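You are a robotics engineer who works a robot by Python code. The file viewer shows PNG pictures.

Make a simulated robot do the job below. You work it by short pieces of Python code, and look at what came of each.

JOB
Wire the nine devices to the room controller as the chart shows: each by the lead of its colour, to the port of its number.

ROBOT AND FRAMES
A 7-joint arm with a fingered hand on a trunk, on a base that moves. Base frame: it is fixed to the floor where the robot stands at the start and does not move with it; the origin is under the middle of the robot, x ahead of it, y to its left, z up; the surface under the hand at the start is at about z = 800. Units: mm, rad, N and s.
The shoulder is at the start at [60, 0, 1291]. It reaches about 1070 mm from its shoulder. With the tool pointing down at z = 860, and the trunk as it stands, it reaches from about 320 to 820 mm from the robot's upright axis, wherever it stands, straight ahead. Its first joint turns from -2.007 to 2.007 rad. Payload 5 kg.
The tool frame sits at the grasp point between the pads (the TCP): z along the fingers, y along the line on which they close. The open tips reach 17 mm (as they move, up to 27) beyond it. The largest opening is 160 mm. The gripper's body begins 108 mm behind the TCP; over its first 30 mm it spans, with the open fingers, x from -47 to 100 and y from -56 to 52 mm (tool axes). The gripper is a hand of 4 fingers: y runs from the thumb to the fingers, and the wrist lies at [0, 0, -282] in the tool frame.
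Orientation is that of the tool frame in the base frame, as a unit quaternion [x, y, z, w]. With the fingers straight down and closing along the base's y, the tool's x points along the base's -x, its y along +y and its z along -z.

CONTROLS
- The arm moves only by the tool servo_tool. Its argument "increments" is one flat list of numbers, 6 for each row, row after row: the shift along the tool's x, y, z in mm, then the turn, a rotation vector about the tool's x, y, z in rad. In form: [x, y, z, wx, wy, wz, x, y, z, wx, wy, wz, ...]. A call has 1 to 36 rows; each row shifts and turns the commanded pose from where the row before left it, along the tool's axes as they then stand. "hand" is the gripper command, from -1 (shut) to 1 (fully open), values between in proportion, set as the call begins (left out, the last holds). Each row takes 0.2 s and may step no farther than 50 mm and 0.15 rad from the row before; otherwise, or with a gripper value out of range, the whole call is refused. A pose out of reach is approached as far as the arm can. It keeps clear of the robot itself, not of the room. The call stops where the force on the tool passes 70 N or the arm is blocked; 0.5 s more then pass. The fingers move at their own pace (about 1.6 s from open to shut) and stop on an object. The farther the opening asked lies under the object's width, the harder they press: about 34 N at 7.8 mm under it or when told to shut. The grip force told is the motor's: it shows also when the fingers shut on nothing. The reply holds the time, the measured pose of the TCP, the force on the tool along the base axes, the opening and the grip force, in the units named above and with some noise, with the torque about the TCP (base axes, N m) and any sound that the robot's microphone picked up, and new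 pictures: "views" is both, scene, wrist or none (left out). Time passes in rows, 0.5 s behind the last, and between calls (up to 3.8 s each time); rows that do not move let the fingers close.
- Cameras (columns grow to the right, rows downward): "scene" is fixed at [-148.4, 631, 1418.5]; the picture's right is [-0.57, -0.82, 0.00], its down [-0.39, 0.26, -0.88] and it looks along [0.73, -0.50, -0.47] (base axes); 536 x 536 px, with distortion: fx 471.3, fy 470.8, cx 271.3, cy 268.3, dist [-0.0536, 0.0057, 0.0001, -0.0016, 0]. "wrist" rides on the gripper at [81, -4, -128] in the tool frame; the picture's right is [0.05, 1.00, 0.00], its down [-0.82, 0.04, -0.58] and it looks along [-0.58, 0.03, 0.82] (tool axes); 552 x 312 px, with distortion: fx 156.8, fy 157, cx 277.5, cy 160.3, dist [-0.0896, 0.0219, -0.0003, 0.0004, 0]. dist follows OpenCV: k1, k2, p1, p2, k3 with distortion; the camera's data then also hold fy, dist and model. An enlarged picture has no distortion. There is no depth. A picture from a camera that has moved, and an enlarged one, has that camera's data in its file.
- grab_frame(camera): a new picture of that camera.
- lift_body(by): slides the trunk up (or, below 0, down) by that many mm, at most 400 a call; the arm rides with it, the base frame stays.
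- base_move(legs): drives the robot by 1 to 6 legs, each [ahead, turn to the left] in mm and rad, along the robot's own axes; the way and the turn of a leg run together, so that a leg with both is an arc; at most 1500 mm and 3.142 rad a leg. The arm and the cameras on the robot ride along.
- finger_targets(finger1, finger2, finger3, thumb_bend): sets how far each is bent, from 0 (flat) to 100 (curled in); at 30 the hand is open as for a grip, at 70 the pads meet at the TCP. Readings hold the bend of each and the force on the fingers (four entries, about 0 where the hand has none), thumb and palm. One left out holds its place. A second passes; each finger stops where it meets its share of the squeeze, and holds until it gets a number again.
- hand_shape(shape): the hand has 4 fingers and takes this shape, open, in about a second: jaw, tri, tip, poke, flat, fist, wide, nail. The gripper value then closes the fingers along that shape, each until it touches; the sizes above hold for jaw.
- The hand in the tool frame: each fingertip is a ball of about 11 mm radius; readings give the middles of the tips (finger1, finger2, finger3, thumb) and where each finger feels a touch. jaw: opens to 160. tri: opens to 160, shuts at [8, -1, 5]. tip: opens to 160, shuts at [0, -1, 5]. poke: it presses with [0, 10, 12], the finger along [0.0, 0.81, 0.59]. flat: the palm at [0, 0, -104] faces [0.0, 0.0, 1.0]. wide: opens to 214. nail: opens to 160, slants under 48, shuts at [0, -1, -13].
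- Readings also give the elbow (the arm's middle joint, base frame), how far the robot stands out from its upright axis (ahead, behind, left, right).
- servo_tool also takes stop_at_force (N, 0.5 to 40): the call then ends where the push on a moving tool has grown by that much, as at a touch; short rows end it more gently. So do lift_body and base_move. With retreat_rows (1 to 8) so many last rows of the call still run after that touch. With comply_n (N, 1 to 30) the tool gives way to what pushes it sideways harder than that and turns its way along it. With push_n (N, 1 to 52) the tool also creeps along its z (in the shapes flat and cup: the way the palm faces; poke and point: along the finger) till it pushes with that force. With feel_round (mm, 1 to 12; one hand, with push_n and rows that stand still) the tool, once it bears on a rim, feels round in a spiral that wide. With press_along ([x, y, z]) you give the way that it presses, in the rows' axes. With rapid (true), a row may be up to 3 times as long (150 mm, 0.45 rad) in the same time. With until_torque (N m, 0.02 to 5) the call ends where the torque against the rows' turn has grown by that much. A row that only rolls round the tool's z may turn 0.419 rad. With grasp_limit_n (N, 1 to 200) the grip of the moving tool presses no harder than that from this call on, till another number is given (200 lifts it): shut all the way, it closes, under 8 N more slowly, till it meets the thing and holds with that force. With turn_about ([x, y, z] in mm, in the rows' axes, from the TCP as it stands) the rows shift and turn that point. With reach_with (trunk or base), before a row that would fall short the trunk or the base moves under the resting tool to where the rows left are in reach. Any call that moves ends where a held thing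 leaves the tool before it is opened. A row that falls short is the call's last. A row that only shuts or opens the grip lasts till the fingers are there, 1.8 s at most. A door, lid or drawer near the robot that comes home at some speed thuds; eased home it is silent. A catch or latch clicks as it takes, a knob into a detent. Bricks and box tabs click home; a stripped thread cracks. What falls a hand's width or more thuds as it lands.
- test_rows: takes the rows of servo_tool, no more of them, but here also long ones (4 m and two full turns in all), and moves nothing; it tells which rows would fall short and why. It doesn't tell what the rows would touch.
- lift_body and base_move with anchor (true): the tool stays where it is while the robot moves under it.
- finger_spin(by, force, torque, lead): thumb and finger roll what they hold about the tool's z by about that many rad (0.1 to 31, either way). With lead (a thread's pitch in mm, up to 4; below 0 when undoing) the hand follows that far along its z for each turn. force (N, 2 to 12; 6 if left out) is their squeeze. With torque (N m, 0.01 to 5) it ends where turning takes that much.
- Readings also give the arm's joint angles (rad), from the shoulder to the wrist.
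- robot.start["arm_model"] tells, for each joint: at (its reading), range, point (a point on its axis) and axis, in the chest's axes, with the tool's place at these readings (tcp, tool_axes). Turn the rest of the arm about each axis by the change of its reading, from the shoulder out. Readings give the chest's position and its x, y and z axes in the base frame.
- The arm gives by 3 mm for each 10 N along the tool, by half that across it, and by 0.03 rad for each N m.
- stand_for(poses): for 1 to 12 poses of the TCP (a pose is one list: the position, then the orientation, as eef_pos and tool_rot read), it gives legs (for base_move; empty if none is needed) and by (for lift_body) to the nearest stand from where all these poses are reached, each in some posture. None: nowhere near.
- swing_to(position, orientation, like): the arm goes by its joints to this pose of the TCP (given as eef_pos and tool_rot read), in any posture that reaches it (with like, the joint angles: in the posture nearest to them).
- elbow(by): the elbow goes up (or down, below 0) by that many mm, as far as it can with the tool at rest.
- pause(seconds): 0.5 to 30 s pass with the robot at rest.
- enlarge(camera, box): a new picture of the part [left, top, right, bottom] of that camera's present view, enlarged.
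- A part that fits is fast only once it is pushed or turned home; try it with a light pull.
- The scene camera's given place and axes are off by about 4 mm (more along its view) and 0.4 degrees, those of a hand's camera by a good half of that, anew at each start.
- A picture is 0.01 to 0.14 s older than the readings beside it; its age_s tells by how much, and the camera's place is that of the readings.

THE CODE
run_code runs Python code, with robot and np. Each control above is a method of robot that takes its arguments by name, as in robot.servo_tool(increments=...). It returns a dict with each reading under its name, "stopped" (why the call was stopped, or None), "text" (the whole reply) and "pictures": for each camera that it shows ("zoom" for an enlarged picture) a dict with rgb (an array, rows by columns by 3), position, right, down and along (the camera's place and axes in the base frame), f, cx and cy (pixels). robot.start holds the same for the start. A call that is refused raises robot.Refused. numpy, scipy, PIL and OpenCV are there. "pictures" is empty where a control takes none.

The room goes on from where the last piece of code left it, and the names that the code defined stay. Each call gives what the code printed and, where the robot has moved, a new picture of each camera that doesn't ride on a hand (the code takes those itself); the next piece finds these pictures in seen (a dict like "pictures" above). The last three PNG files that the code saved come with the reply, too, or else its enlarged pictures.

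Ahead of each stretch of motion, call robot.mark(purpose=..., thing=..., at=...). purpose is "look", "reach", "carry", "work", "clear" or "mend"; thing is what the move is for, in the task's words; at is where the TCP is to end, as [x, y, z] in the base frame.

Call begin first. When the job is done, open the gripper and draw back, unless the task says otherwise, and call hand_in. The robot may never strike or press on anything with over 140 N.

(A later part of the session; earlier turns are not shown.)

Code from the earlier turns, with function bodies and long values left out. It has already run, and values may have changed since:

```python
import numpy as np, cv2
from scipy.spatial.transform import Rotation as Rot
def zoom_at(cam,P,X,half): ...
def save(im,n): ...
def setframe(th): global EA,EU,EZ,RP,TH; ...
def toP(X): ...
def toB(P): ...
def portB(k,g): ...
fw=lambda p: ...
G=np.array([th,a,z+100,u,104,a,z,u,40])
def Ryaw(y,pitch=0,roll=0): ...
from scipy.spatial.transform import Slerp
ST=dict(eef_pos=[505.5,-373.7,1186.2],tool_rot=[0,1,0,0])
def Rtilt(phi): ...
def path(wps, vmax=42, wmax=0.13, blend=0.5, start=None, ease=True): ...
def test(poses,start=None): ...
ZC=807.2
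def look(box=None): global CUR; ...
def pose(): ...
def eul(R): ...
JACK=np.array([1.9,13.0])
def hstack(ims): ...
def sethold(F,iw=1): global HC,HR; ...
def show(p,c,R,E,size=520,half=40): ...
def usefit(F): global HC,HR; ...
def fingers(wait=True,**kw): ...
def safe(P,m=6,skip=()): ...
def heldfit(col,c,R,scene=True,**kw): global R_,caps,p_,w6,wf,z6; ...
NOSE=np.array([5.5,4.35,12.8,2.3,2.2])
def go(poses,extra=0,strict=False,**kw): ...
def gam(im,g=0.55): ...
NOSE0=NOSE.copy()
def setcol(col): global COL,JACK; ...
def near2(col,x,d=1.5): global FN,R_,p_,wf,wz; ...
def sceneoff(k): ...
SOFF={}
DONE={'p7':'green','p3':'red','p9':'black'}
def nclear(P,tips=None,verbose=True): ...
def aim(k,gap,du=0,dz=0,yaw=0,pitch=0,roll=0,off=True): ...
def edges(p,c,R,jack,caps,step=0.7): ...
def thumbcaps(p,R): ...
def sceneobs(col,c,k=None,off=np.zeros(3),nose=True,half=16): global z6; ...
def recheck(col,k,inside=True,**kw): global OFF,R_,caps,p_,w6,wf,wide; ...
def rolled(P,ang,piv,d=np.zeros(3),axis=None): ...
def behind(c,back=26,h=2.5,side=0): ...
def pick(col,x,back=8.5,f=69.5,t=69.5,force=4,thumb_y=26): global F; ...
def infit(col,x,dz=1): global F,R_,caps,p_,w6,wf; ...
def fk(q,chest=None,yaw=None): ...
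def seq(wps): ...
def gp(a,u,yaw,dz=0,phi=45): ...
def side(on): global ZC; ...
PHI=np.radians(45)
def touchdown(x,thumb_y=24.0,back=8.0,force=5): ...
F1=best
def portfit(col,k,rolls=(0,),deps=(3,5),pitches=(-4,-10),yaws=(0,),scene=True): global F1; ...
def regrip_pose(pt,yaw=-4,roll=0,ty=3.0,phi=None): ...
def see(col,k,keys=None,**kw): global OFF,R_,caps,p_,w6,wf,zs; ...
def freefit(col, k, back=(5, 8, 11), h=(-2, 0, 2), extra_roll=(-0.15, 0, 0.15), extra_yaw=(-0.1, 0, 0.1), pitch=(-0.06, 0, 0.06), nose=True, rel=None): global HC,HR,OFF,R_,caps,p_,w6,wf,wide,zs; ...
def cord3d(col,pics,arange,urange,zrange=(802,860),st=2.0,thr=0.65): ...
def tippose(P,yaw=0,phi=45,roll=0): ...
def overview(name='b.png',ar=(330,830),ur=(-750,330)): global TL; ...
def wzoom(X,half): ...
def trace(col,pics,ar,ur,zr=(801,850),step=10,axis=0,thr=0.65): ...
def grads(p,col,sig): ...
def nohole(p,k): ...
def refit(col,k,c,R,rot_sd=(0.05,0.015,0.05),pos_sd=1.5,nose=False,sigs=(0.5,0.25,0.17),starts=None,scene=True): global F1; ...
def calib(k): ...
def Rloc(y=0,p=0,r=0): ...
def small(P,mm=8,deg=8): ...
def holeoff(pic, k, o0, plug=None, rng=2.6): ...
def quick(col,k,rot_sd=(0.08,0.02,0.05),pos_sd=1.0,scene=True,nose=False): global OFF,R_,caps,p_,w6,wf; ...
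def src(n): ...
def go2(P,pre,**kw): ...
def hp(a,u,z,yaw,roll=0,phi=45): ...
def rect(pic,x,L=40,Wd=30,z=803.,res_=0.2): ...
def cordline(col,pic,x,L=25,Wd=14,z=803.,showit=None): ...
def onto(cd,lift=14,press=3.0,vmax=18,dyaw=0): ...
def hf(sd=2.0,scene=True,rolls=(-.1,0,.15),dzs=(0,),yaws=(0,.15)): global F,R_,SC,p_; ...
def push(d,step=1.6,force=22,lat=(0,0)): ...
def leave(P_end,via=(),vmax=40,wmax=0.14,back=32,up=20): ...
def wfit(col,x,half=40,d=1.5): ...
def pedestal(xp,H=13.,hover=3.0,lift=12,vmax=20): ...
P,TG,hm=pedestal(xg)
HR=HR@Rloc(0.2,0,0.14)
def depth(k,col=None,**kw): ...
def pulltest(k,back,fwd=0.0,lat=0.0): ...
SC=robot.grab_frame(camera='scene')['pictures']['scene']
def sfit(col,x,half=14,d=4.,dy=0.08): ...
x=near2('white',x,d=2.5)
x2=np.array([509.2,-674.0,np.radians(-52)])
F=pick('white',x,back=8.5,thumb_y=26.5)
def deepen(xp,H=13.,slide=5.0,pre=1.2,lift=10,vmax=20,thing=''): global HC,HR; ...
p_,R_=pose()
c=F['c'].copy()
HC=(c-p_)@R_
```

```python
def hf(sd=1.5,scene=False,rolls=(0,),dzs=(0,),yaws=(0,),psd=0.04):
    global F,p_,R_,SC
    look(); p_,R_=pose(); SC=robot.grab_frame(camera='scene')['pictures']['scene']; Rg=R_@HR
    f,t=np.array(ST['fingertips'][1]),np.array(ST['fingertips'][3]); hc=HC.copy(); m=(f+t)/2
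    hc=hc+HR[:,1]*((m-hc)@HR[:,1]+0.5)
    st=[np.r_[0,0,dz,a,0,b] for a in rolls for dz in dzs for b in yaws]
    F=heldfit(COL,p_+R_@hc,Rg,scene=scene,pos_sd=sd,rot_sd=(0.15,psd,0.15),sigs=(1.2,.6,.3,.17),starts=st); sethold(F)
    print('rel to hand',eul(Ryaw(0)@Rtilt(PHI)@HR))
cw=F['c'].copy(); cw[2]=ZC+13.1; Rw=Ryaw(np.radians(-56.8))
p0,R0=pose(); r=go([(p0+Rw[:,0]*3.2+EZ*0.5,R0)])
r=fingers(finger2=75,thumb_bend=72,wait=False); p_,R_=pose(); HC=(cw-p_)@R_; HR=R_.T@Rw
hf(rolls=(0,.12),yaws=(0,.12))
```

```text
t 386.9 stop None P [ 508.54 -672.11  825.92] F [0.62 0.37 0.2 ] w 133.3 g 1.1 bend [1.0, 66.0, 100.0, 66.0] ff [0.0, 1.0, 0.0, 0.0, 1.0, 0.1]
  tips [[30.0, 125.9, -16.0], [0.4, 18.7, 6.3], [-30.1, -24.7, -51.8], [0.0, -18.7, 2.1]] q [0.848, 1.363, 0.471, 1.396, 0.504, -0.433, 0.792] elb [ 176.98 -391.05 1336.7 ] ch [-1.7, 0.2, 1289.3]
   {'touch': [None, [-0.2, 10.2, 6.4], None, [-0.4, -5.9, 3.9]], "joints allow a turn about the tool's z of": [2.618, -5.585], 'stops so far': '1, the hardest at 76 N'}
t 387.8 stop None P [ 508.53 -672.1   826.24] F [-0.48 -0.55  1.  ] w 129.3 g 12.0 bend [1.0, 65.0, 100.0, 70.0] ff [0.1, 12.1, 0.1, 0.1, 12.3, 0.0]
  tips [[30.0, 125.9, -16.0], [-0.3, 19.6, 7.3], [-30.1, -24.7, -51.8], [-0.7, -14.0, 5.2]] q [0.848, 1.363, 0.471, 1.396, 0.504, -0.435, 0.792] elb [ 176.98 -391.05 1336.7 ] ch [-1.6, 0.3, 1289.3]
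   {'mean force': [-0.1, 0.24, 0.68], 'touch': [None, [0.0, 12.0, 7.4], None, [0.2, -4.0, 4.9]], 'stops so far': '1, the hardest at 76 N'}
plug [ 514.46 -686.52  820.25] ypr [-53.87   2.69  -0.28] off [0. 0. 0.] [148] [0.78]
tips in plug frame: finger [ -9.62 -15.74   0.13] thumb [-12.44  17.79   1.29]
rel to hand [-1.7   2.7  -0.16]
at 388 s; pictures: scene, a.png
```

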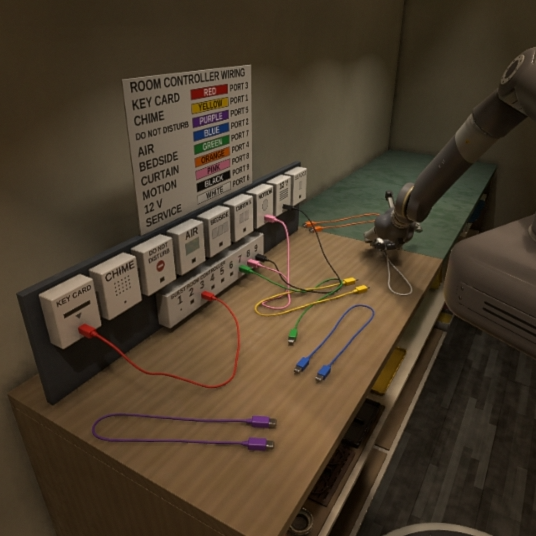

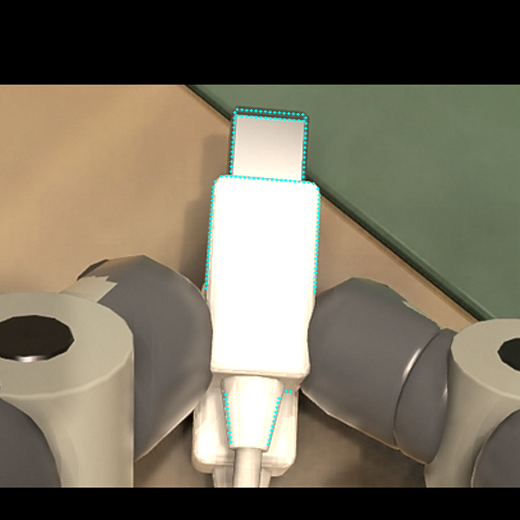

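```python
def carry(k,gap=7,via=(),lift=30,vmax=34,wmax=0.14,run=True,pre=0.0):
    global SC
    A=aim(k,gap); p0,R0=pose(); Rm=Slerp([0,1],Rot.from_matrix([R0,A[1]])); n=len(via)
    W=[(p0+EZ*lift,Rm(0.04).as_matrix())]+[(toB(v[:3]),Rm(v[3]).as_matrix()) for v in via]+[(A[0]-EA*65+EZ*(8 if k[0]=='p' else -4),Rm(0.92).as_matrix()),(A[0]-EA*16,A[1]),A]
    P=safe(path(W,vmax=vmax,wmax=wmax),m=5); t=test(P)['text']; print(nclear(aim(k,-13)))
    if not run: return P
    assert t.startswith('every row')
    robot.mark(purpose='carry',thing=f'{COL} plug to {k}',at=[float(v) for v in A[0]])
    r=go2(P,EZ*pre) if pre else go(P); SC=robot.grab_frame(camera='scene')['pictures']['scene']; return r
r=carry('SERV')
recheck('white','SERV',inside=False,starts=[np.r_[0,0,0,a,b,0] for a in(-.05,.05) for b in(-.06,0,.06)],nose=True)
```

```text
{'table': (22.6, 'thtip', 0), 'dev': (32.5, 'f2tip', 10)}
11 every row is in reach
fingertips at the last pose, as now bent (base frame): [[971.0, -356.0, 985.0], [921.0, -263.0, 948.0], [843.0, -251.0, 965.0], [904.0, -233.0, 949.0]]
{}
t 390.5 stop None P [ 714.18 -609.87  951.32] F [ 0.46 -0.66 -0.3 ] w 129.3 g 11.7 bend [1.0, 65.0, 100.0, 70.0] ff [0.0, 11.9, 0.0, 0.1, 11.8, 0.1]
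  tips [[30.0, 125.9, -16.0], [-0.3, 19.6, 7.3], [-30.1, -24.7, -51.8], [-0.7, -14.0, 5.2]] q [0.731, 1.513, 0.798, 0.724, -0.201, 0.724, 0.119] elb [ 227.79 -373.75 1283.9 ] ch [-1.8, 0.1, 1289.3]
   {'touch': [None, [-0.2, 11.9, 7.0], None, [-0.7, -3.9, 5.2]], "joints allow a turn about the tool's z of": [3.316, -3.316], 'stops so far': '1, the hardest at 76 N'}
holes [('SERV', np.float64(1.04))] off [0.75 0.61 0.39] res [-0. -0.]
predicted [-5.03  0.52  1.1 ] [-0.11 -0.14  0.13]
ypr [-0.56 -0.99  1.29] [151, 125] [0.89, 0.48] tip [-5.53  0.42  3.13]
tips in plug frame: finger [ -9.03 -15.96  -1.04] thumb [-12.1   17.56  -0.51]
at 391 s; pictures: scene, a.png
```

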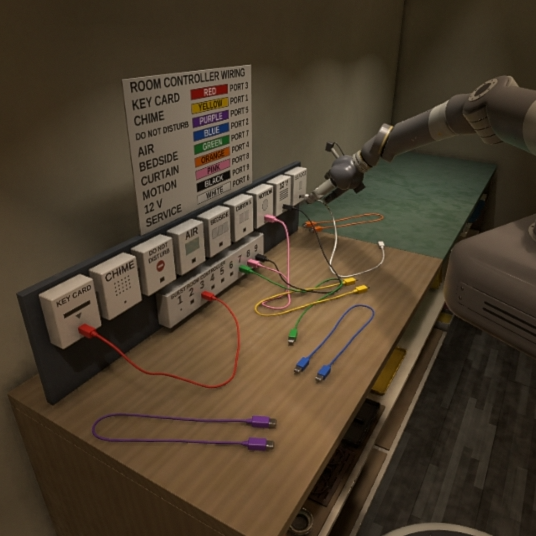

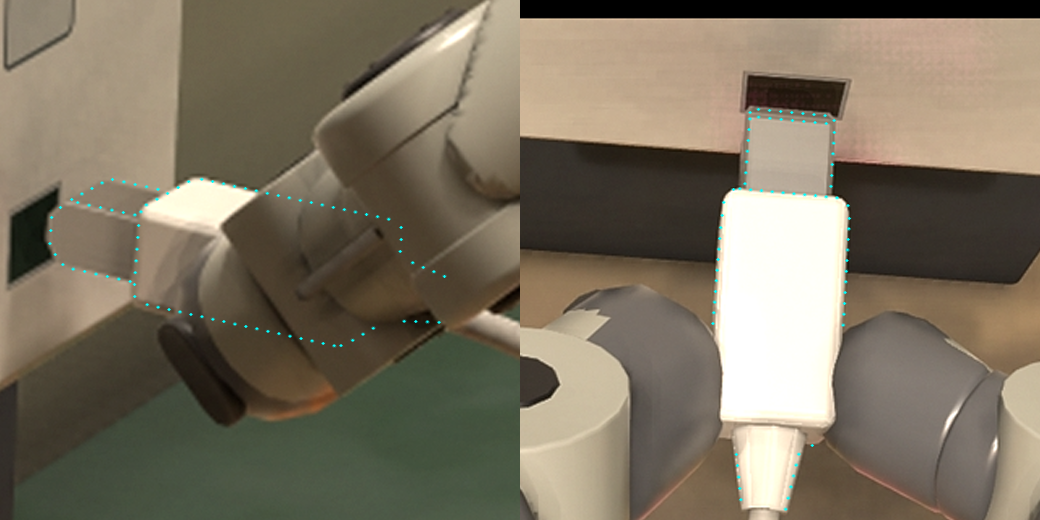

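```python
o=sceneoff('SERV')
if o is not None and np.linalg.norm(o)>0.25:
    SOFF['SERV']=o; refit('white','SERV',F1['c'],F1['R'],nose=True)
usefit(F1)
def feed(k,gaps=(4,2.5,1,-1,-3,-5,-7),force=5):
    P=small([aim(k,g) for g in gaps]); safe(P,m=2)
    robot.mark(purpose='work',thing=f'{COL} plug into {k}',at=[float(v) for v in aim(k,-NOSE[2])[0]])
    return go(P,stop_at_force=force)
r=feed('SERV'); SC=robot.grab_frame(camera='scene')['pictures']['scene']
d=quick('white','SERV',pos_sd=1.5)
```

```text
scene holes [('SERV', 0.97)] off [-0.18 -0.12  0.08]
{'dev': (18.6, 'f2tip', 6)}
t 392.7 stop stopped in row 6: the force on the tool changed by as much as was asked; the commanded pose now lies on the row's line, as far along as the tool got P [ 719.3  -614.02  949.07] F [-1.92 -0.31  0.  ] w 129.3 g 12.8 bend [1.0, 65.0, 100.0, 70.0] ff [0.1, 12.8, 0.0, 0.0, 12.6, 0.1]
  tips [[30.0, 125.9, -16.0], [-0.3, 19.6, 7.3], [-30.1, -24.7, -51.8], [-0.7, -14.0, 5.2]] q [0.693, 1.529, 0.775, 0.656, -0.216, 0.754, 0.117] elb [ 241.2  -365.69 1277.9 ] ch [-1.7, 0.2, 1289.3]
   {'touch': [None, [-0.2, 12.5, 6.8], None, [0.5, -3.9, 4.7]], "joints allow a turn about the tool's z of": [3.142, -3.316], 'stops so far': '1, the hardest at 76 N', 'stopped in row 6': "the force on the tool changed by as much as was asked; the commanded pose now lies on the row's line, as far along as the tool got"}
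hole edges 21.2 off [0.98 1.07 0.5 ]
ypr [-0.8  -0.22 -0.03] [131, 28] [0.96, 1.08] tip [-0.24 -3.37  0.02]
tips in plug frame: finger [ -8.62 -15.93  -0.87] thumb [-12.05  17.56  -0.21]
at 393 s; pictures: scene, a.png, h.png
```

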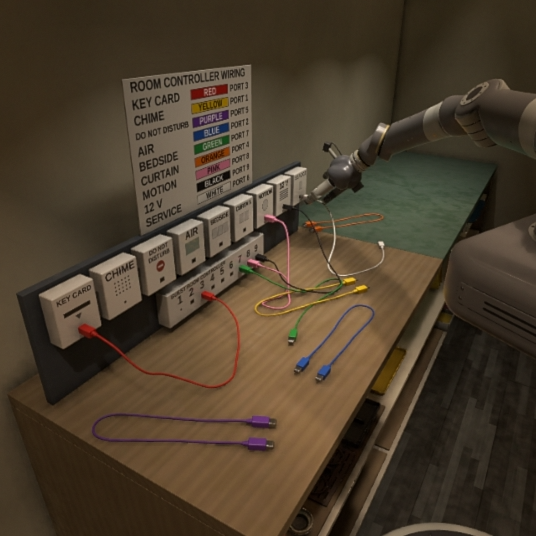

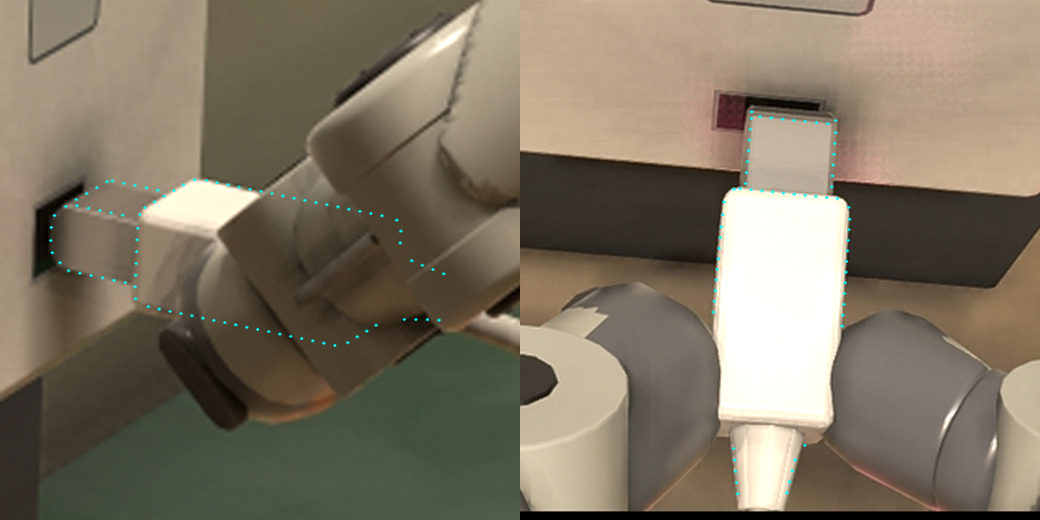

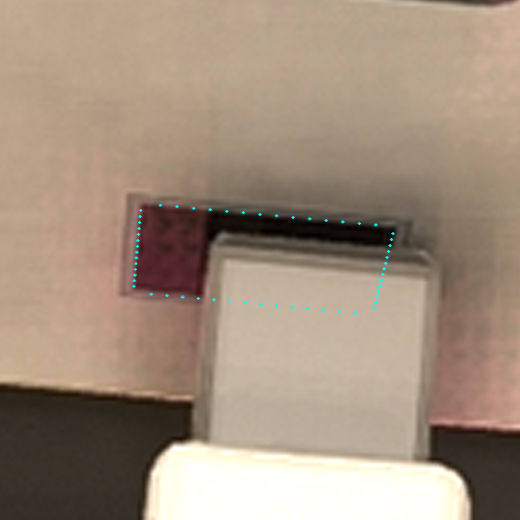

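```python
usefit(F1); p0,R0=pose(); r=go([(p0-EA*1.0+EU*1.0,R0),(p0-EA*1.0+EU*3.3,R0)],extra=1); SC=robot.grab_frame(camera='scene')['pictures']['scene']
d=quick('white','SERV',pos_sd=1.0)
```

```text
t 393.3 stop None P [ 720.94 -608.82  949.97] F [-0.07 -0.63 -0.1 ] w 129.3 g 12.4 bend [1.0, 65.0, 100.0, 70.0] ff [0.1, 12.8, 0.1, 0.1, 12.2, 0.1]
  tips [[30.0, 125.9, -16.0], [-0.3, 19.6, 7.3], [-30.1, -24.7, -51.8], [-0.7, -14.0, 5.2]] q [0.7, 1.518, 0.775, 0.689, -0.211, 0.731, 0.127] elb [ 238.83 -367.89 1281.8 ] ch [-1.5, 0.2, 1289.3]
   {'touch': [None, [0.3, 12.1, 6.2], None, [0.2, -4.9, 4.3]], "joints allow a turn about the tool's z of": [3.316, -3.316], 'stops so far': '1, the hardest at 76 N'}
hole edges 18.2 off [-0.21  0.07 -0.06]
ypr [-0.81 -0.12 -0.51] [133, 30] [0.96, 0.96] tip [0.45 0.77 0.11]
tips in plug frame: finger [ -8.85 -15.87  -0.8 ] thumb [-12.29  17.61   0.09]
at 393 s; pictures: scene, a.png, h.png
```

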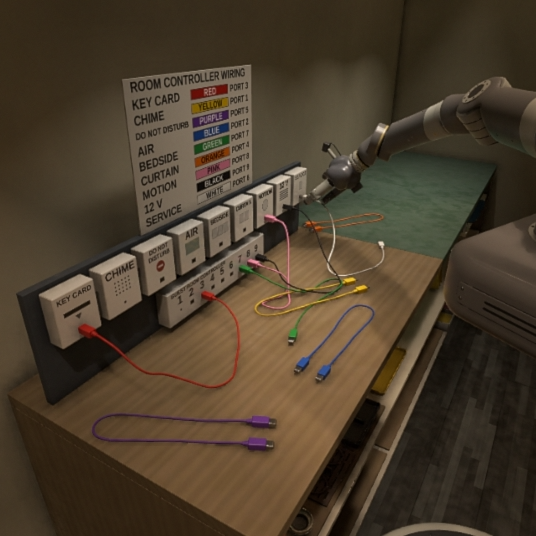

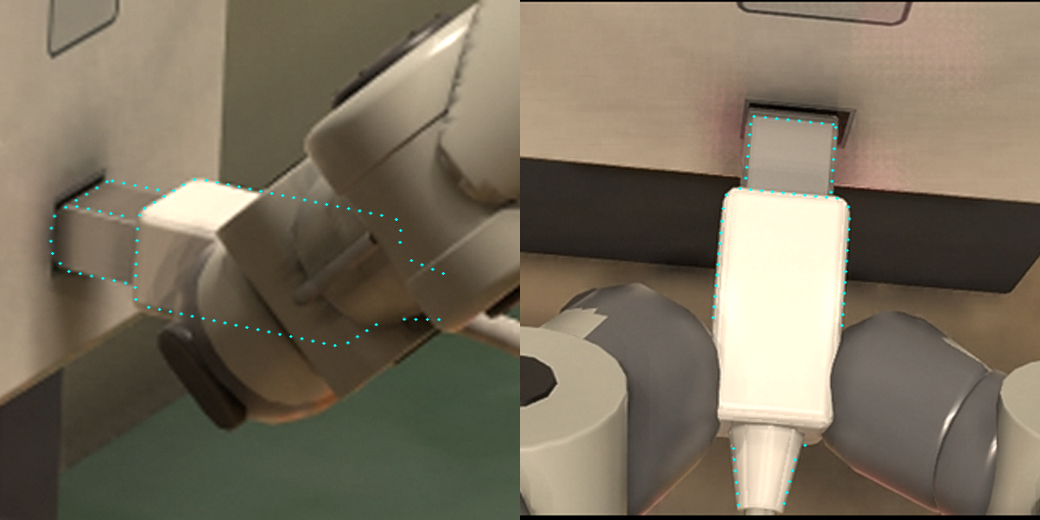

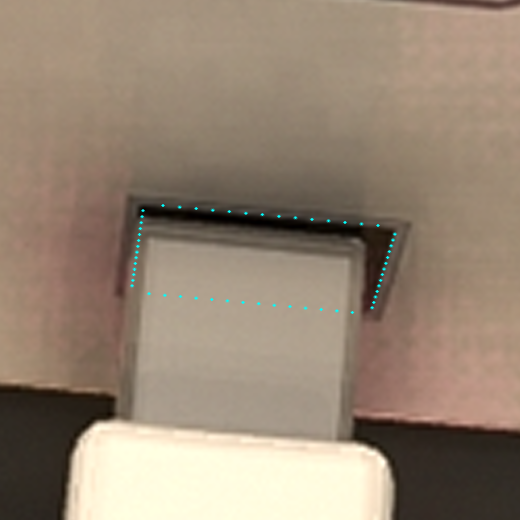

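```python
p0,R0=pose(); r=go([(p0+EA*d+EU*l,R0) for d,l in((1.5,-0.2),(3,0),(5,0.3),(7,0.6),(9,0.8))],stop_at_force=8); SC=robot.grab_frame(camera='scene')['pictures']['scene']
d=depth('SERV',deps=(4,6,8),scene=True)
```

```text
t 394.8 stop None P [ 726.37 -608.98  948.9 ] F [-3.84 -0.4  -0.4 ] w 129.3 g 13.2 bend [1.0, 65.0, 100.0, 70.0] ff [0.1, 13.5, 0.1, 0.1, 12.3, 0.0]
  tips [[30.0, 125.9, -16.0], [-0.3, 19.6, 7.3], [-30.1, -24.7, -51.8], [-0.7, -14.0, 5.2]] q [0.674, 1.532, 0.768, 0.641, -0.215, 0.754, 0.127] elb [ 248.88 -361.35 1276.4 ] ch [-2.0, -0.0, 1289.4]
   {'touch': [None, [0.3, 11.9, 6.8], None, [0.2, -3.6, 5.4]], "joints allow a turn about the tool's z of": [3.142, -3.316], 'stops so far': '1, the hardest at 76 N'}
no holes
ypr [-0.8   0.56  1.53] tip [4.89 0.88 0.4 ] [1.2, 0.94] [114, 32]
tips in plug frame: finger [ -7.85 -16.19  -1.99] thumb [-11.29  17.3   -2.38]
at 395 s; pictures: scene, a.png
```

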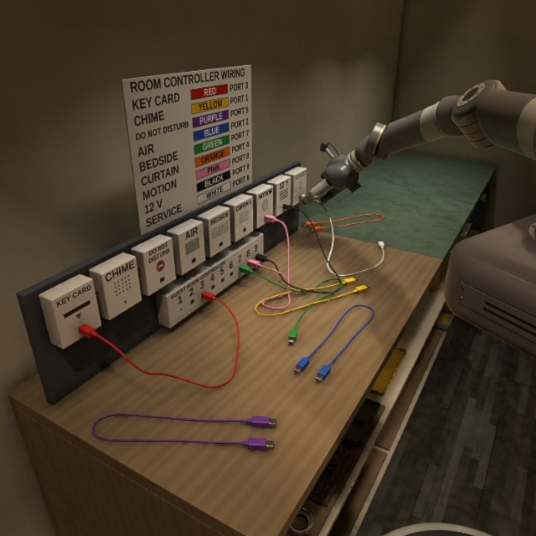

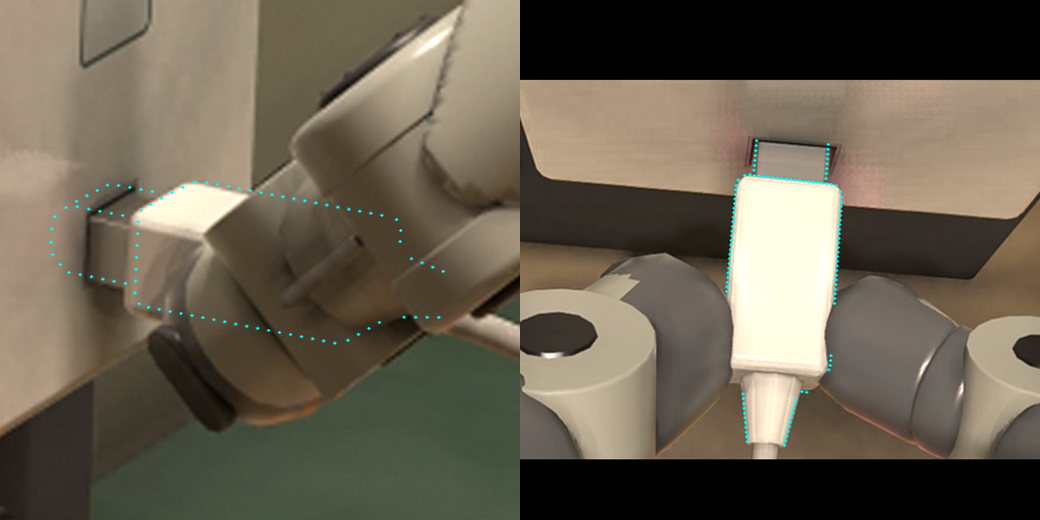

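```python
p0,R0=pose(); r=go([(p0+EA*d+EU*d*0.06,R0) for d in(2,4,6,8,9.5,11)],extra=1); SC=robot.grab_frame(camera='scene')['pictures']['scene']
d=depth('SERV',scene=True)
```

```text
t 396.3 stop None P [ 733.65 -610.85  949.72] F [-12.54   0.82   1.5 ] w 129.3 g 15.4 bend [1.0, 66.0, 100.0, 70.0] ff [0.0, 14.6, 0.1, 0.1, 15.0, 0.1]
  tips [[30.0, 125.9, -16.0], [0.3, 19.8, 6.7], [-30.1, -24.7, -51.8], [-0.7, -14.0, 5.2]] q [0.639, 1.555, 0.759, 0.569, -0.222, 0.791, 0.127] elb [ 259.27 -358.06 1267.7 ] ch [-1.5, -1.3, 1289.1]
   {'touch': [None, [-0.3, 11.9, 5.6], None, [0.9, -3.9, 5.2]], "joints allow a turn about the tool's z of": [3.142, -3.316], 'heard': 'snap', 'stops so far': '1, the hardest at 76 N'}
no holes
ypr [ 0.61 -0.3   2.  ] tip [11.67 -0.06  0.72] [1.36, 1.19] [91, 27]
tips in plug frame: finger [ -7.81 -16.39   0.03] thumb [-10.37  17.33  -1.44]
at 396 s; pictures: scene, a.png
```

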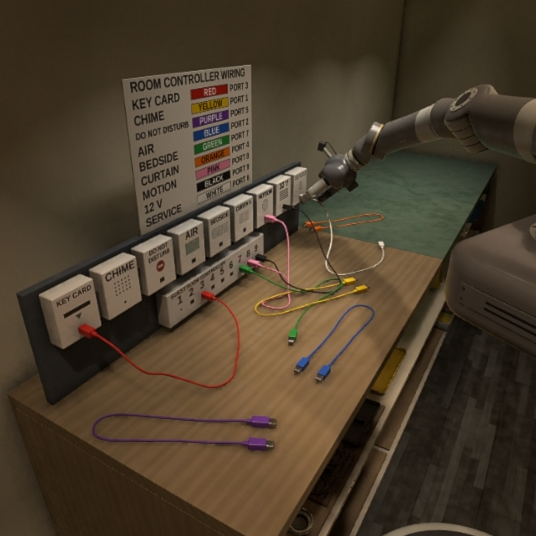

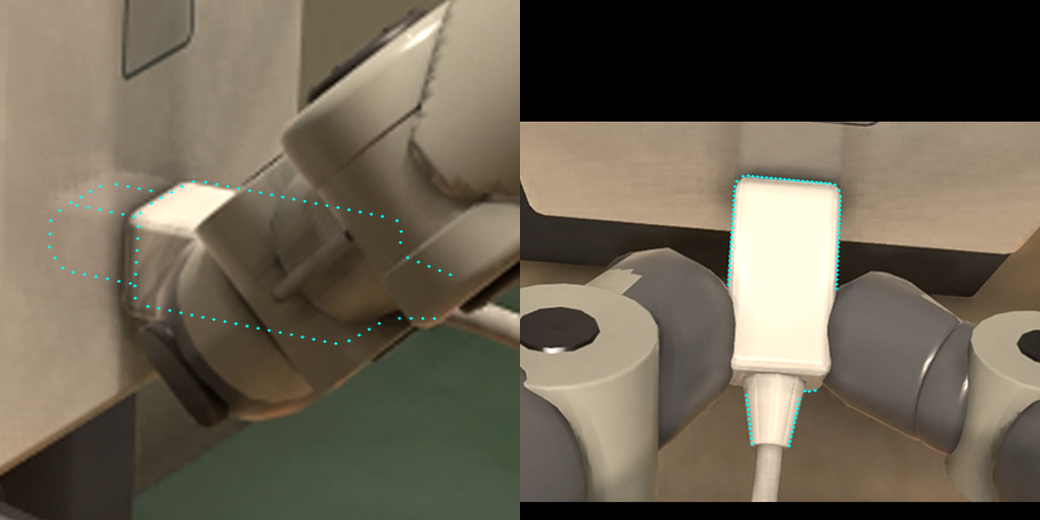

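```python
r,f,d=pulltest('SERV',8.0)
SC=robot.grab_frame(camera='scene')['pictures']['scene']; save(zoom_at('scene',SC,portB('SERV',G)-EA*12,14)['rgb'],'b.png')
```

```text
t 397.3 stop None P [ 732.48 -609.49  948.75] F [ 1.61 -3.85  0.7 ] w 129.3 g 12.4 bend [1.0, 65.0, 100.0, 70.0] ff [0.0, 14.3, 0.0, 0.0, 10.4, 0.0]
  tips [[30.0, 125.9, -16.0], [0.4, 20.8, 7.3], [-30.1, -24.7, -51.8], [0.7, -13.4, 4.8]] q [0.654, 1.541, 0.763, 0.607, -0.216, 0.771, 0.124] elb [ 252.81 -357.45 1271.8 ] ch [0.1, 0.6, 1290.5]
   {'mean force': [2.53, -2.94, 0.62], 'touch': [None, [0.8, 12.2, 7.4], None, [0.6, -3.0, 5.6]], "joints allow a turn about the tool's z of": [3.142, -3.316], 'stops so far': '1, the hardest at 76 N'}
no holes
ypr [-1.54  2.03 -4.01] tip [11.16 -0.76 -1.04] [1.37] [98]
tips in plug frame: finger [ -7.18 -16.48  -2.59] thumb [-11.09  17.42   0.84]
pull [ 1.04 -3.74  0.62] depth [11.16 -0.76 -1.04]
at 397 s; pictures: scene, a.png, b.png
```

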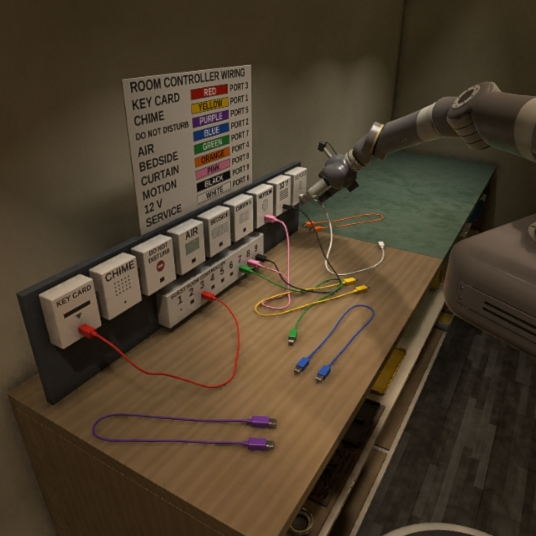

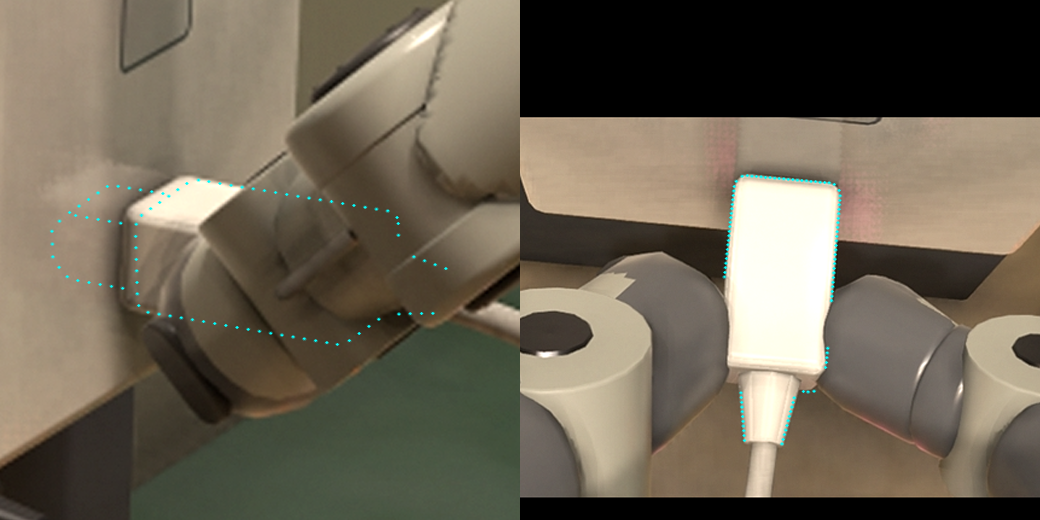

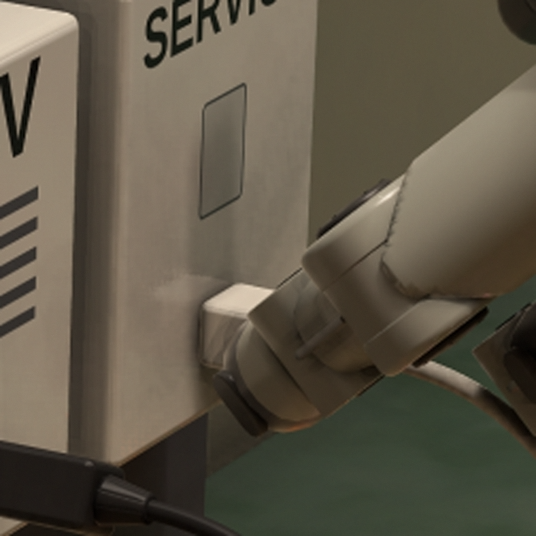

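```python
p0,R0=pose(); r=go([(p0-EU*1.6-EA*0.4,R0),(p0-EU*2.4-EA*1.4,R0)],extra=2); f=toP(np.array(r['mean force'])); print(f)
wf=look(); p_,R_=pose(); save(wzoom(p_+R_@HC+EA*8,40)['rgb'],'a.png')
if f[0]>2 and 'heard' not in r:
    robot.mark(purpose='clear',thing='white plug at SERVICE',at=[float(v) for v in p0-EA*60])
    r=fingers(finger2=62,thumb_bend=63.5,wait=False); DONE['SERV']='white'
SC=robot.grab_frame(camera='scene')['pictures']['scene']; overview()
```

```text
t 398.2 stop None P [ 732.78 -609.53  949.09] F [ 4.52 -1.91  1.  ] w 129.0 g 11.9 bend [1.0, 65.0, 100.0, 70.0] ff [0.1, 12.8, 0.0, 0.1, 10.7, 0.0]
  tips [[30.0, 125.9, -16.0], [0.4, 20.8, 7.3], [-30.1, -24.7, -51.8], [0.1, -14.1, 5.0]] q [0.654, 1.546, 0.764, 0.597, -0.216, 0.78, 0.115] elb [ 252.42 -359.92 1269.6 ] ch [0.1, 0.9, 1290.4]
   {'mean force': [4.34, -0.07, 0.3], 'touch': [None, [0.1, 11.9, 6.5], None, [0.3, -5.0, 5.5]], "joints allow a turn about the tool's z of": [3.142, -3.316], 'stops so far': '1, the hardest at 76 N'}
[ 3.9  -1.91  0.3 ]
t 399.3 stop None P [ 730.15 -610.61  948.9 ] F [ 0.39  0.37 -0.9 ] w 142.5 g 0.0 bend [1.0, 62.0, 100.0, 63.0] ff [0.1, 0.0, 0.0, 0.0, 0.0, 0.0]
  tips [[30.0, 125.9, -16.0], [-0.6, 27.2, 6.1], [-30.1, -24.7, -51.8], [0.0, -27.3, 4.2]] q [0.658, 1.545, 0.764, 0.604, -0.216, 0.78, 0.115] elb [ 251.05 -362.37 1272.4 ] ch [-0.2, 0.9, 1290.4]
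   {'mean force': [1.2, -0.08, 0.25], 'stops so far': '1, the hardest at 76 N'}
at 399 s; pictures: scene, a.png, b.png
```

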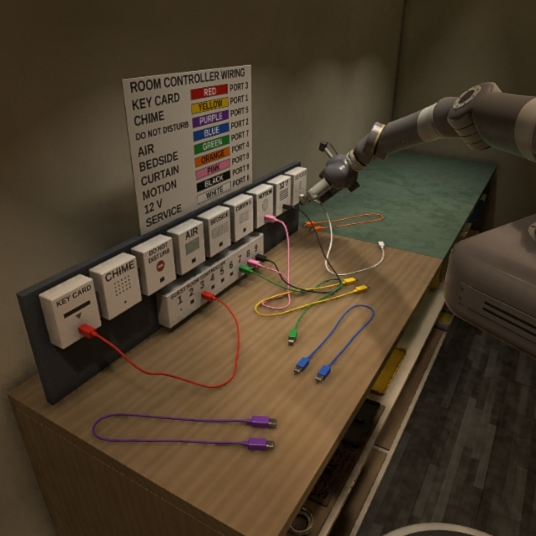

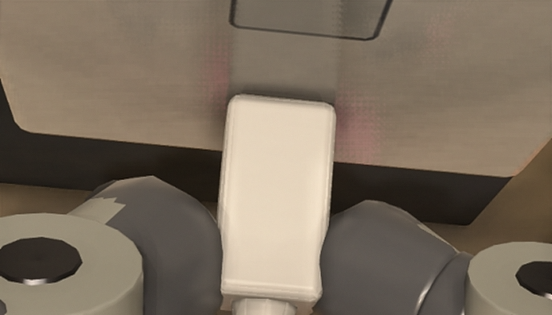

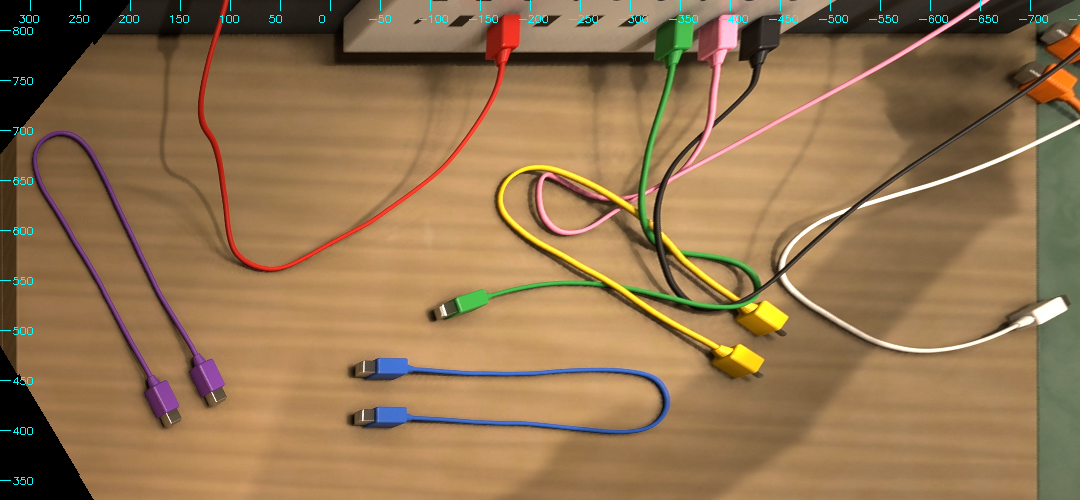

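```python
z1=zoom_at('scene',SC,toB([545,-385,805]),30); z2=zoom_at('scene',SC,toB([600,-290,805]),36)
save(hstack([gam(z1['rgb'],0.7),gam(z2['rgb'],0.7)]),'a.png')
xw,im=sfit('white',[517,-703,np.radians(-62)]); save(im,'b.png')
```

```text
white [ 513.22 -696.16   -1.08] -62.1 [119] [0.67]
at 399 s; pictures: a.png, b.png
```

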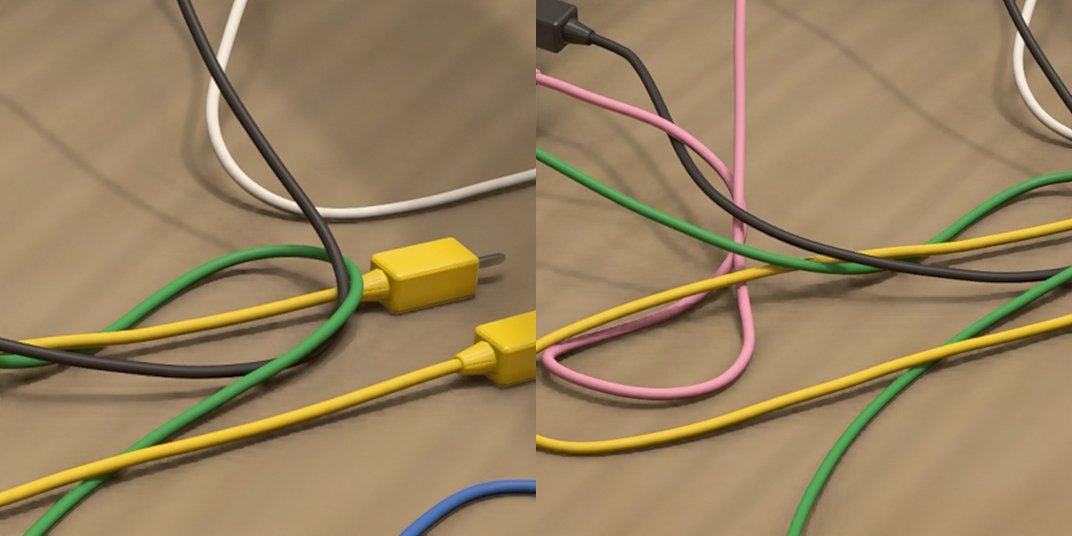

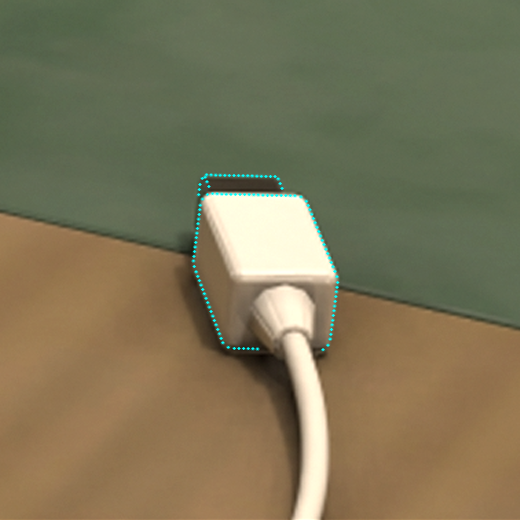

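```python
setcol('yellow')
xy1,im1=sfit('yellow',[466,-400,np.radians(-112)],half=18); xy2,im2=sfit('yellow',[510,-425,np.radians(-115)],half=18); save(hstack([im1,im2]),'a.png')
print((toB([*xy2[:2],0])-toB([*xy1[:2],0]))@Ryaw(xy1[2]))
xb1,im3=sfit('blue',[459,-48,1.55],half=18); xb2,im4=sfit('blue',[411,-48,1.55],half=18); xg,im5=sfit('green',[527,-128,1.85],half=18); save(hstack([im3,im5]),'b.png')
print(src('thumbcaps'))
```

```text
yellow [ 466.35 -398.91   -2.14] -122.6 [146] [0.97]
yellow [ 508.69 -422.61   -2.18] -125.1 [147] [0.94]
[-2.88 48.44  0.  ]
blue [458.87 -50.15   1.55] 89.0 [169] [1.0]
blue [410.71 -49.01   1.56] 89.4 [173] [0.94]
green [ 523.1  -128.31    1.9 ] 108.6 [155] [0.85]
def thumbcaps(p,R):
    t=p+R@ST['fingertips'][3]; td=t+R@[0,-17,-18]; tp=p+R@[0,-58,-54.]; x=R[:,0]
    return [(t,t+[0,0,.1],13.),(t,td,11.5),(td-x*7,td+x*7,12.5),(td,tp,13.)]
at 399 s; pictures: a.png, b.png
```

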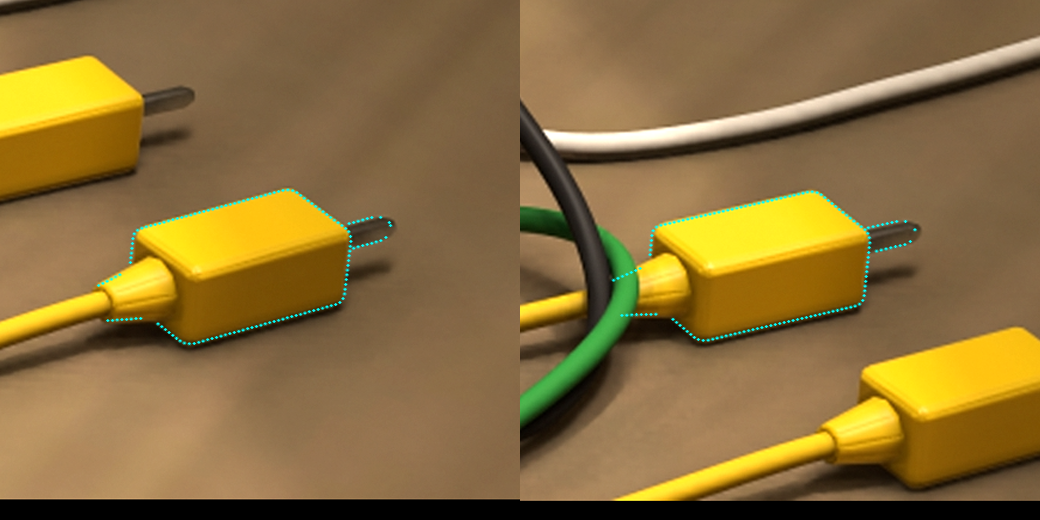

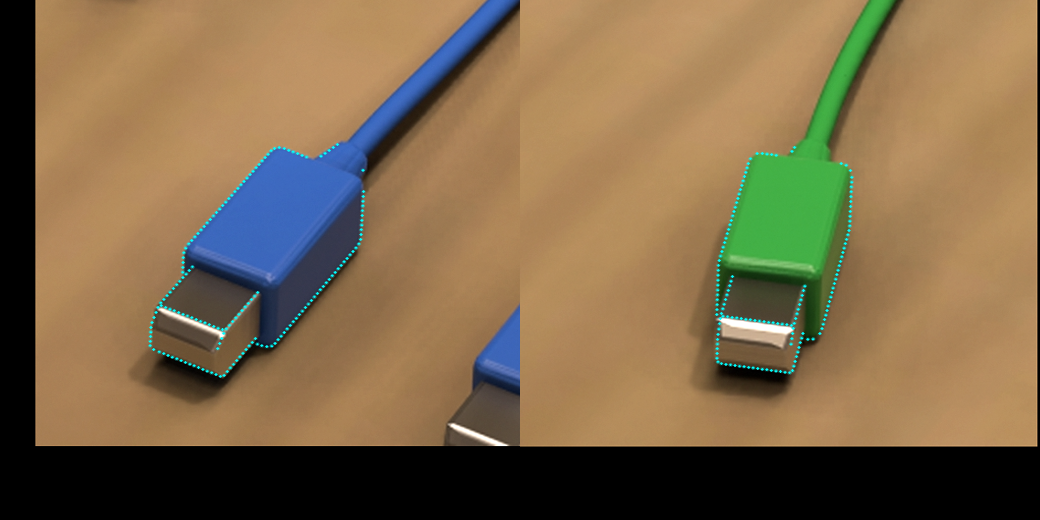

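```python
x=xy1.copy(); xh=x+[0,0,np.radians(5)]
E=gp(*xh,dz=18); E0=gp(*xh,dz=70); p0,R0=pose(); Rm=Slerp([0,1],Rot.from_matrix([R0,E[1]]))
V=[(toB([520,-530,980]),Rm(0.5).as_matrix())]
P=leave([E0,E],V,vmax=42,wmax=0.145,up=22); safe(P[1:]); t=test(P)['text']; assert t.startswith('every')
robot.mark(purpose='reach',thing='yellow plug',at=[float(v) for v in E[0]])
r=go(P)
x0=x.copy(); x=near2('yellow',x,d=2.5); x2=xy2+(x-x0)*[1,1,0]
```

```text
{'table': (17.9, 'thtip', 17)}
19 every row is in reach
fingertips at the last pose, as now bent (base frame): [[466.0, -150.0, 869.0], [565.0, -149.0, 832.0], [620.0, -90.0, 852.0], [619.0, -150.0, 834.0]]
t 403.6 stop None P [ 470.39 -382.01  836.78] F [ 0.49  0.1  -0.5 ] w 142.1 g 0.0 bend [1.0, 62.0, 100.0, 63.0] ff [0.0, 0.0, 0.0, 0.1, 0.0, 0.0]
  tips [[30.0, 125.9, -16.0], [-0.6, 27.2, 6.1], [-30.1, -24.7, -51.8], [0.0, -27.3, 4.2]] q [0.157, 1.246, 0.337, 1.595, 2.094, -1.33, 1.588] elb [ 371.64 -231.14 1376.7 ] ch [-0.2, 1.0, 1290.5]
   {"joints allow a turn about the tool's z of": [2.094, -4.887], 'stops so far': '1, the hardest at 76 N'}
yellow [ 462.77 -396.67   -2.14] 807.726405116081 [163] [0.99] tips in plug frame: finger [-10.27 -28.28  24.39] thumb [-15.77  25.95  26.05]
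at 404 s; pictures: scene, a.png
```

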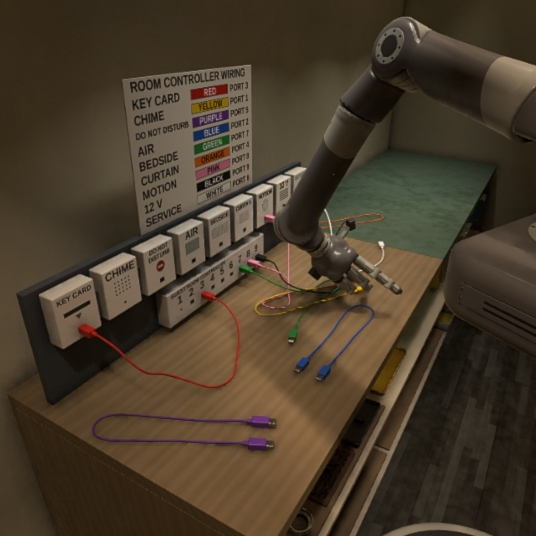

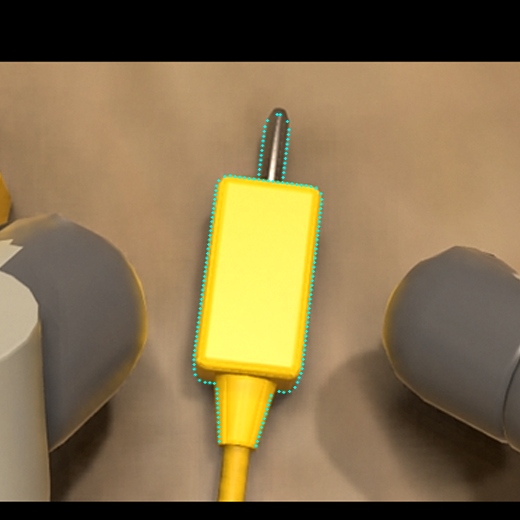

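```python
def setcol(col):
    global JACK,COL
    COL=col; NOSE[:]=NOSE0
    if col=='black': JACK=np.array([2.75,10.]); NOSE[2]=10.
    if col=='yellow': JACK=np.array([1.85,14.]); NOSE[2]=14.
setcol('yellow')
touchdown(x+[0,0,np.radians(4)],thumb_y=23.5,back=7.5,force=4)
fingers(finger2=69.5,thumb_bend=69.5,wait=False); F=infit('yellow',x)
```

```text
t 405.4 stop stopped in row 6: the force on the tool changed by as much as was asked; the commanded pose now lies on the row's line, as far along as the tool got P [ 465.76 -386.59  817.72] F [ 0.87 -0.74  1.4 ] w 141.3 g 0.5 bend [1.0, 62.0, 100.0, 63.0] ff [0.0, 0.1, 0.0, 0.1, 1.2, 0.1]
  tips [[30.0, 125.9, -16.0], [-0.6, 27.2, 6.1], [-30.1, -24.7, -51.8], [-0.1, -26.4, 4.4]] q [0.161, 1.279, 0.321, 1.574, 2.077, -1.306, 1.6] elb [ 375.32 -233.43 1366.3 ] ch [-0.3, 1.1, 1290.4]
   {'touch': [None, None, None, [-7.3, -30.5, 18.9]], "joints allow a turn about the tool's z of": [1.92, -4.887], 'stops so far': '1, the hardest at 76 N', 'stopped in row 6': "the force on the tool changed by as much as was asked; the commanded pose now lies on the row's line, as far along as the tool got"}
t 406.2 stop None P [ 464.07 -386.67  818.94] F [0.51 1.09 3.9 ] w 131.4 g 8.2 bend [1.0, 65.0, 100.0, 70.0] ff [0.0, 7.0, 0.1, 0.0, 9.5, 0.1]
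  tips [[30.0, 125.9, -16.0], [-0.3, 18.7, 7.5], [-30.1, -24.7, -51.8], [-0.1, -16.4, 6.1]] q [0.161, 1.278, 0.319, 1.581, 2.075, -1.306, 1.602] elb [ 376.11 -232.91 1365.5 ] ch [-1.1, 0.2, 1290.9]
   {'mean force': [0.93, 0.47, 2.07], 'touch': [None, [-0.1, 11.4, 8.3], None, [-3.2, -8.8, 10.7]], 'stops so far': '1, the hardest at 76 N'}
plug [ 457.7  -394.28  808.42] ypr [-119.48    0.38    1.45] [114] [0.92]
tips in plug frame: finger [ -4.4  -16.67   5.33] thumb [-5.85 18.43  5.68]
at 406 s; pictures: scene, a.png
```

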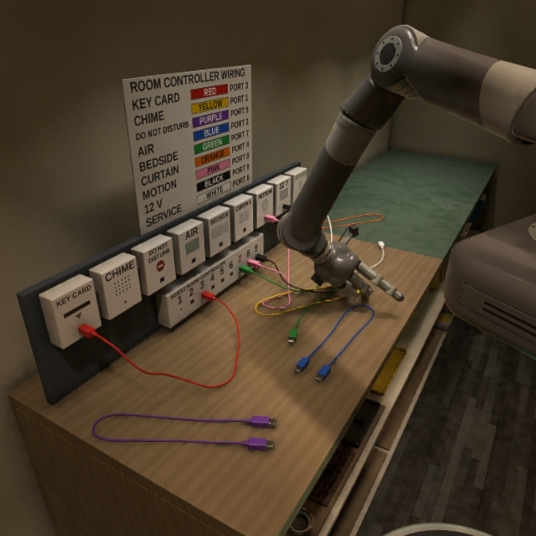

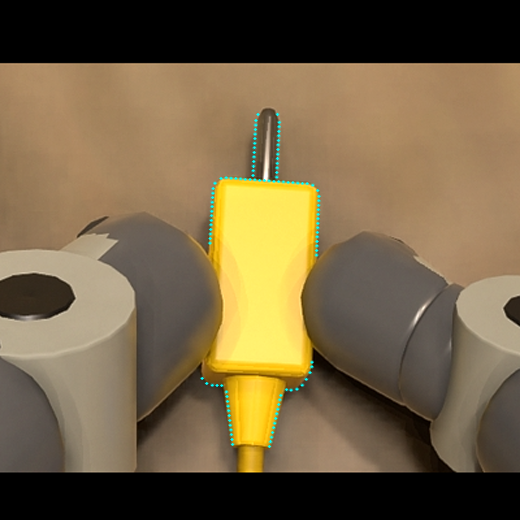

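```python
def hover(xp,H=13.,pre=1.2,lift=10,col2=None,vmax=20):
    global TG,wf,p_,R_
    P,TG,hm=pedestal(xp,H,hover=3,lift=lift,vmax=vmax); safe(P)
    robot.mark(purpose='work',thing=COL+' plug',at=[float(v) for v in TG[0]-EZ*5])
    r=go2(P,EZ*pre); p_,R_=pose(); print('err',(p_-TG[0])@(TG[1]@HR),'h',hm)
    wf=look(); w=fw(wzoom(p_+R_@HC-R_@HR[:,0]*8,60)); c=toB([xp[0],xp[1],ZC]); R=Ryaw(xp[2])
    save(show(w,c,R,edges(w,c,R,col2 in('yellow','black'),[]),half=45),'a.png')
hover(x2,col2='yellow')
```

```text
{'table': (8.4, 'thtip', 0)}
t 408.0 stop None P [ 510.33 -418.33  836.42] F [ 0.24 -0.67 -0.4 ] w 131.6 g 7.1 bend [1.0, 65.0, 100.0, 70.0] ff [0.1, 7.1, 0.0, 0.1, 6.9, 0.0]
  tips [[30.0, 125.9, -16.0], [0.1, 17.9, 9.0], [-30.1, -24.7, -51.8], [-0.1, -16.4, 6.1]] q [0.154, 1.335, 0.333, 1.316, 2.262, -1.417, 1.464] elb [ 380.41 -231.29 1342.8 ] ch [-0.8, 0.1, 1290.8]
   {'touch': [None, [0.8, 10.1, 8.1], None, [-1.9, -6.5, 6.8]], "joints allow a turn about the tool's z of": [1.92, -4.712], 'stops so far': '1, the hardest at 76 N'}
err [-0.07  1.42  5.09] h 5.50353874541876
at 408 s; pictures: scene, a.png
```

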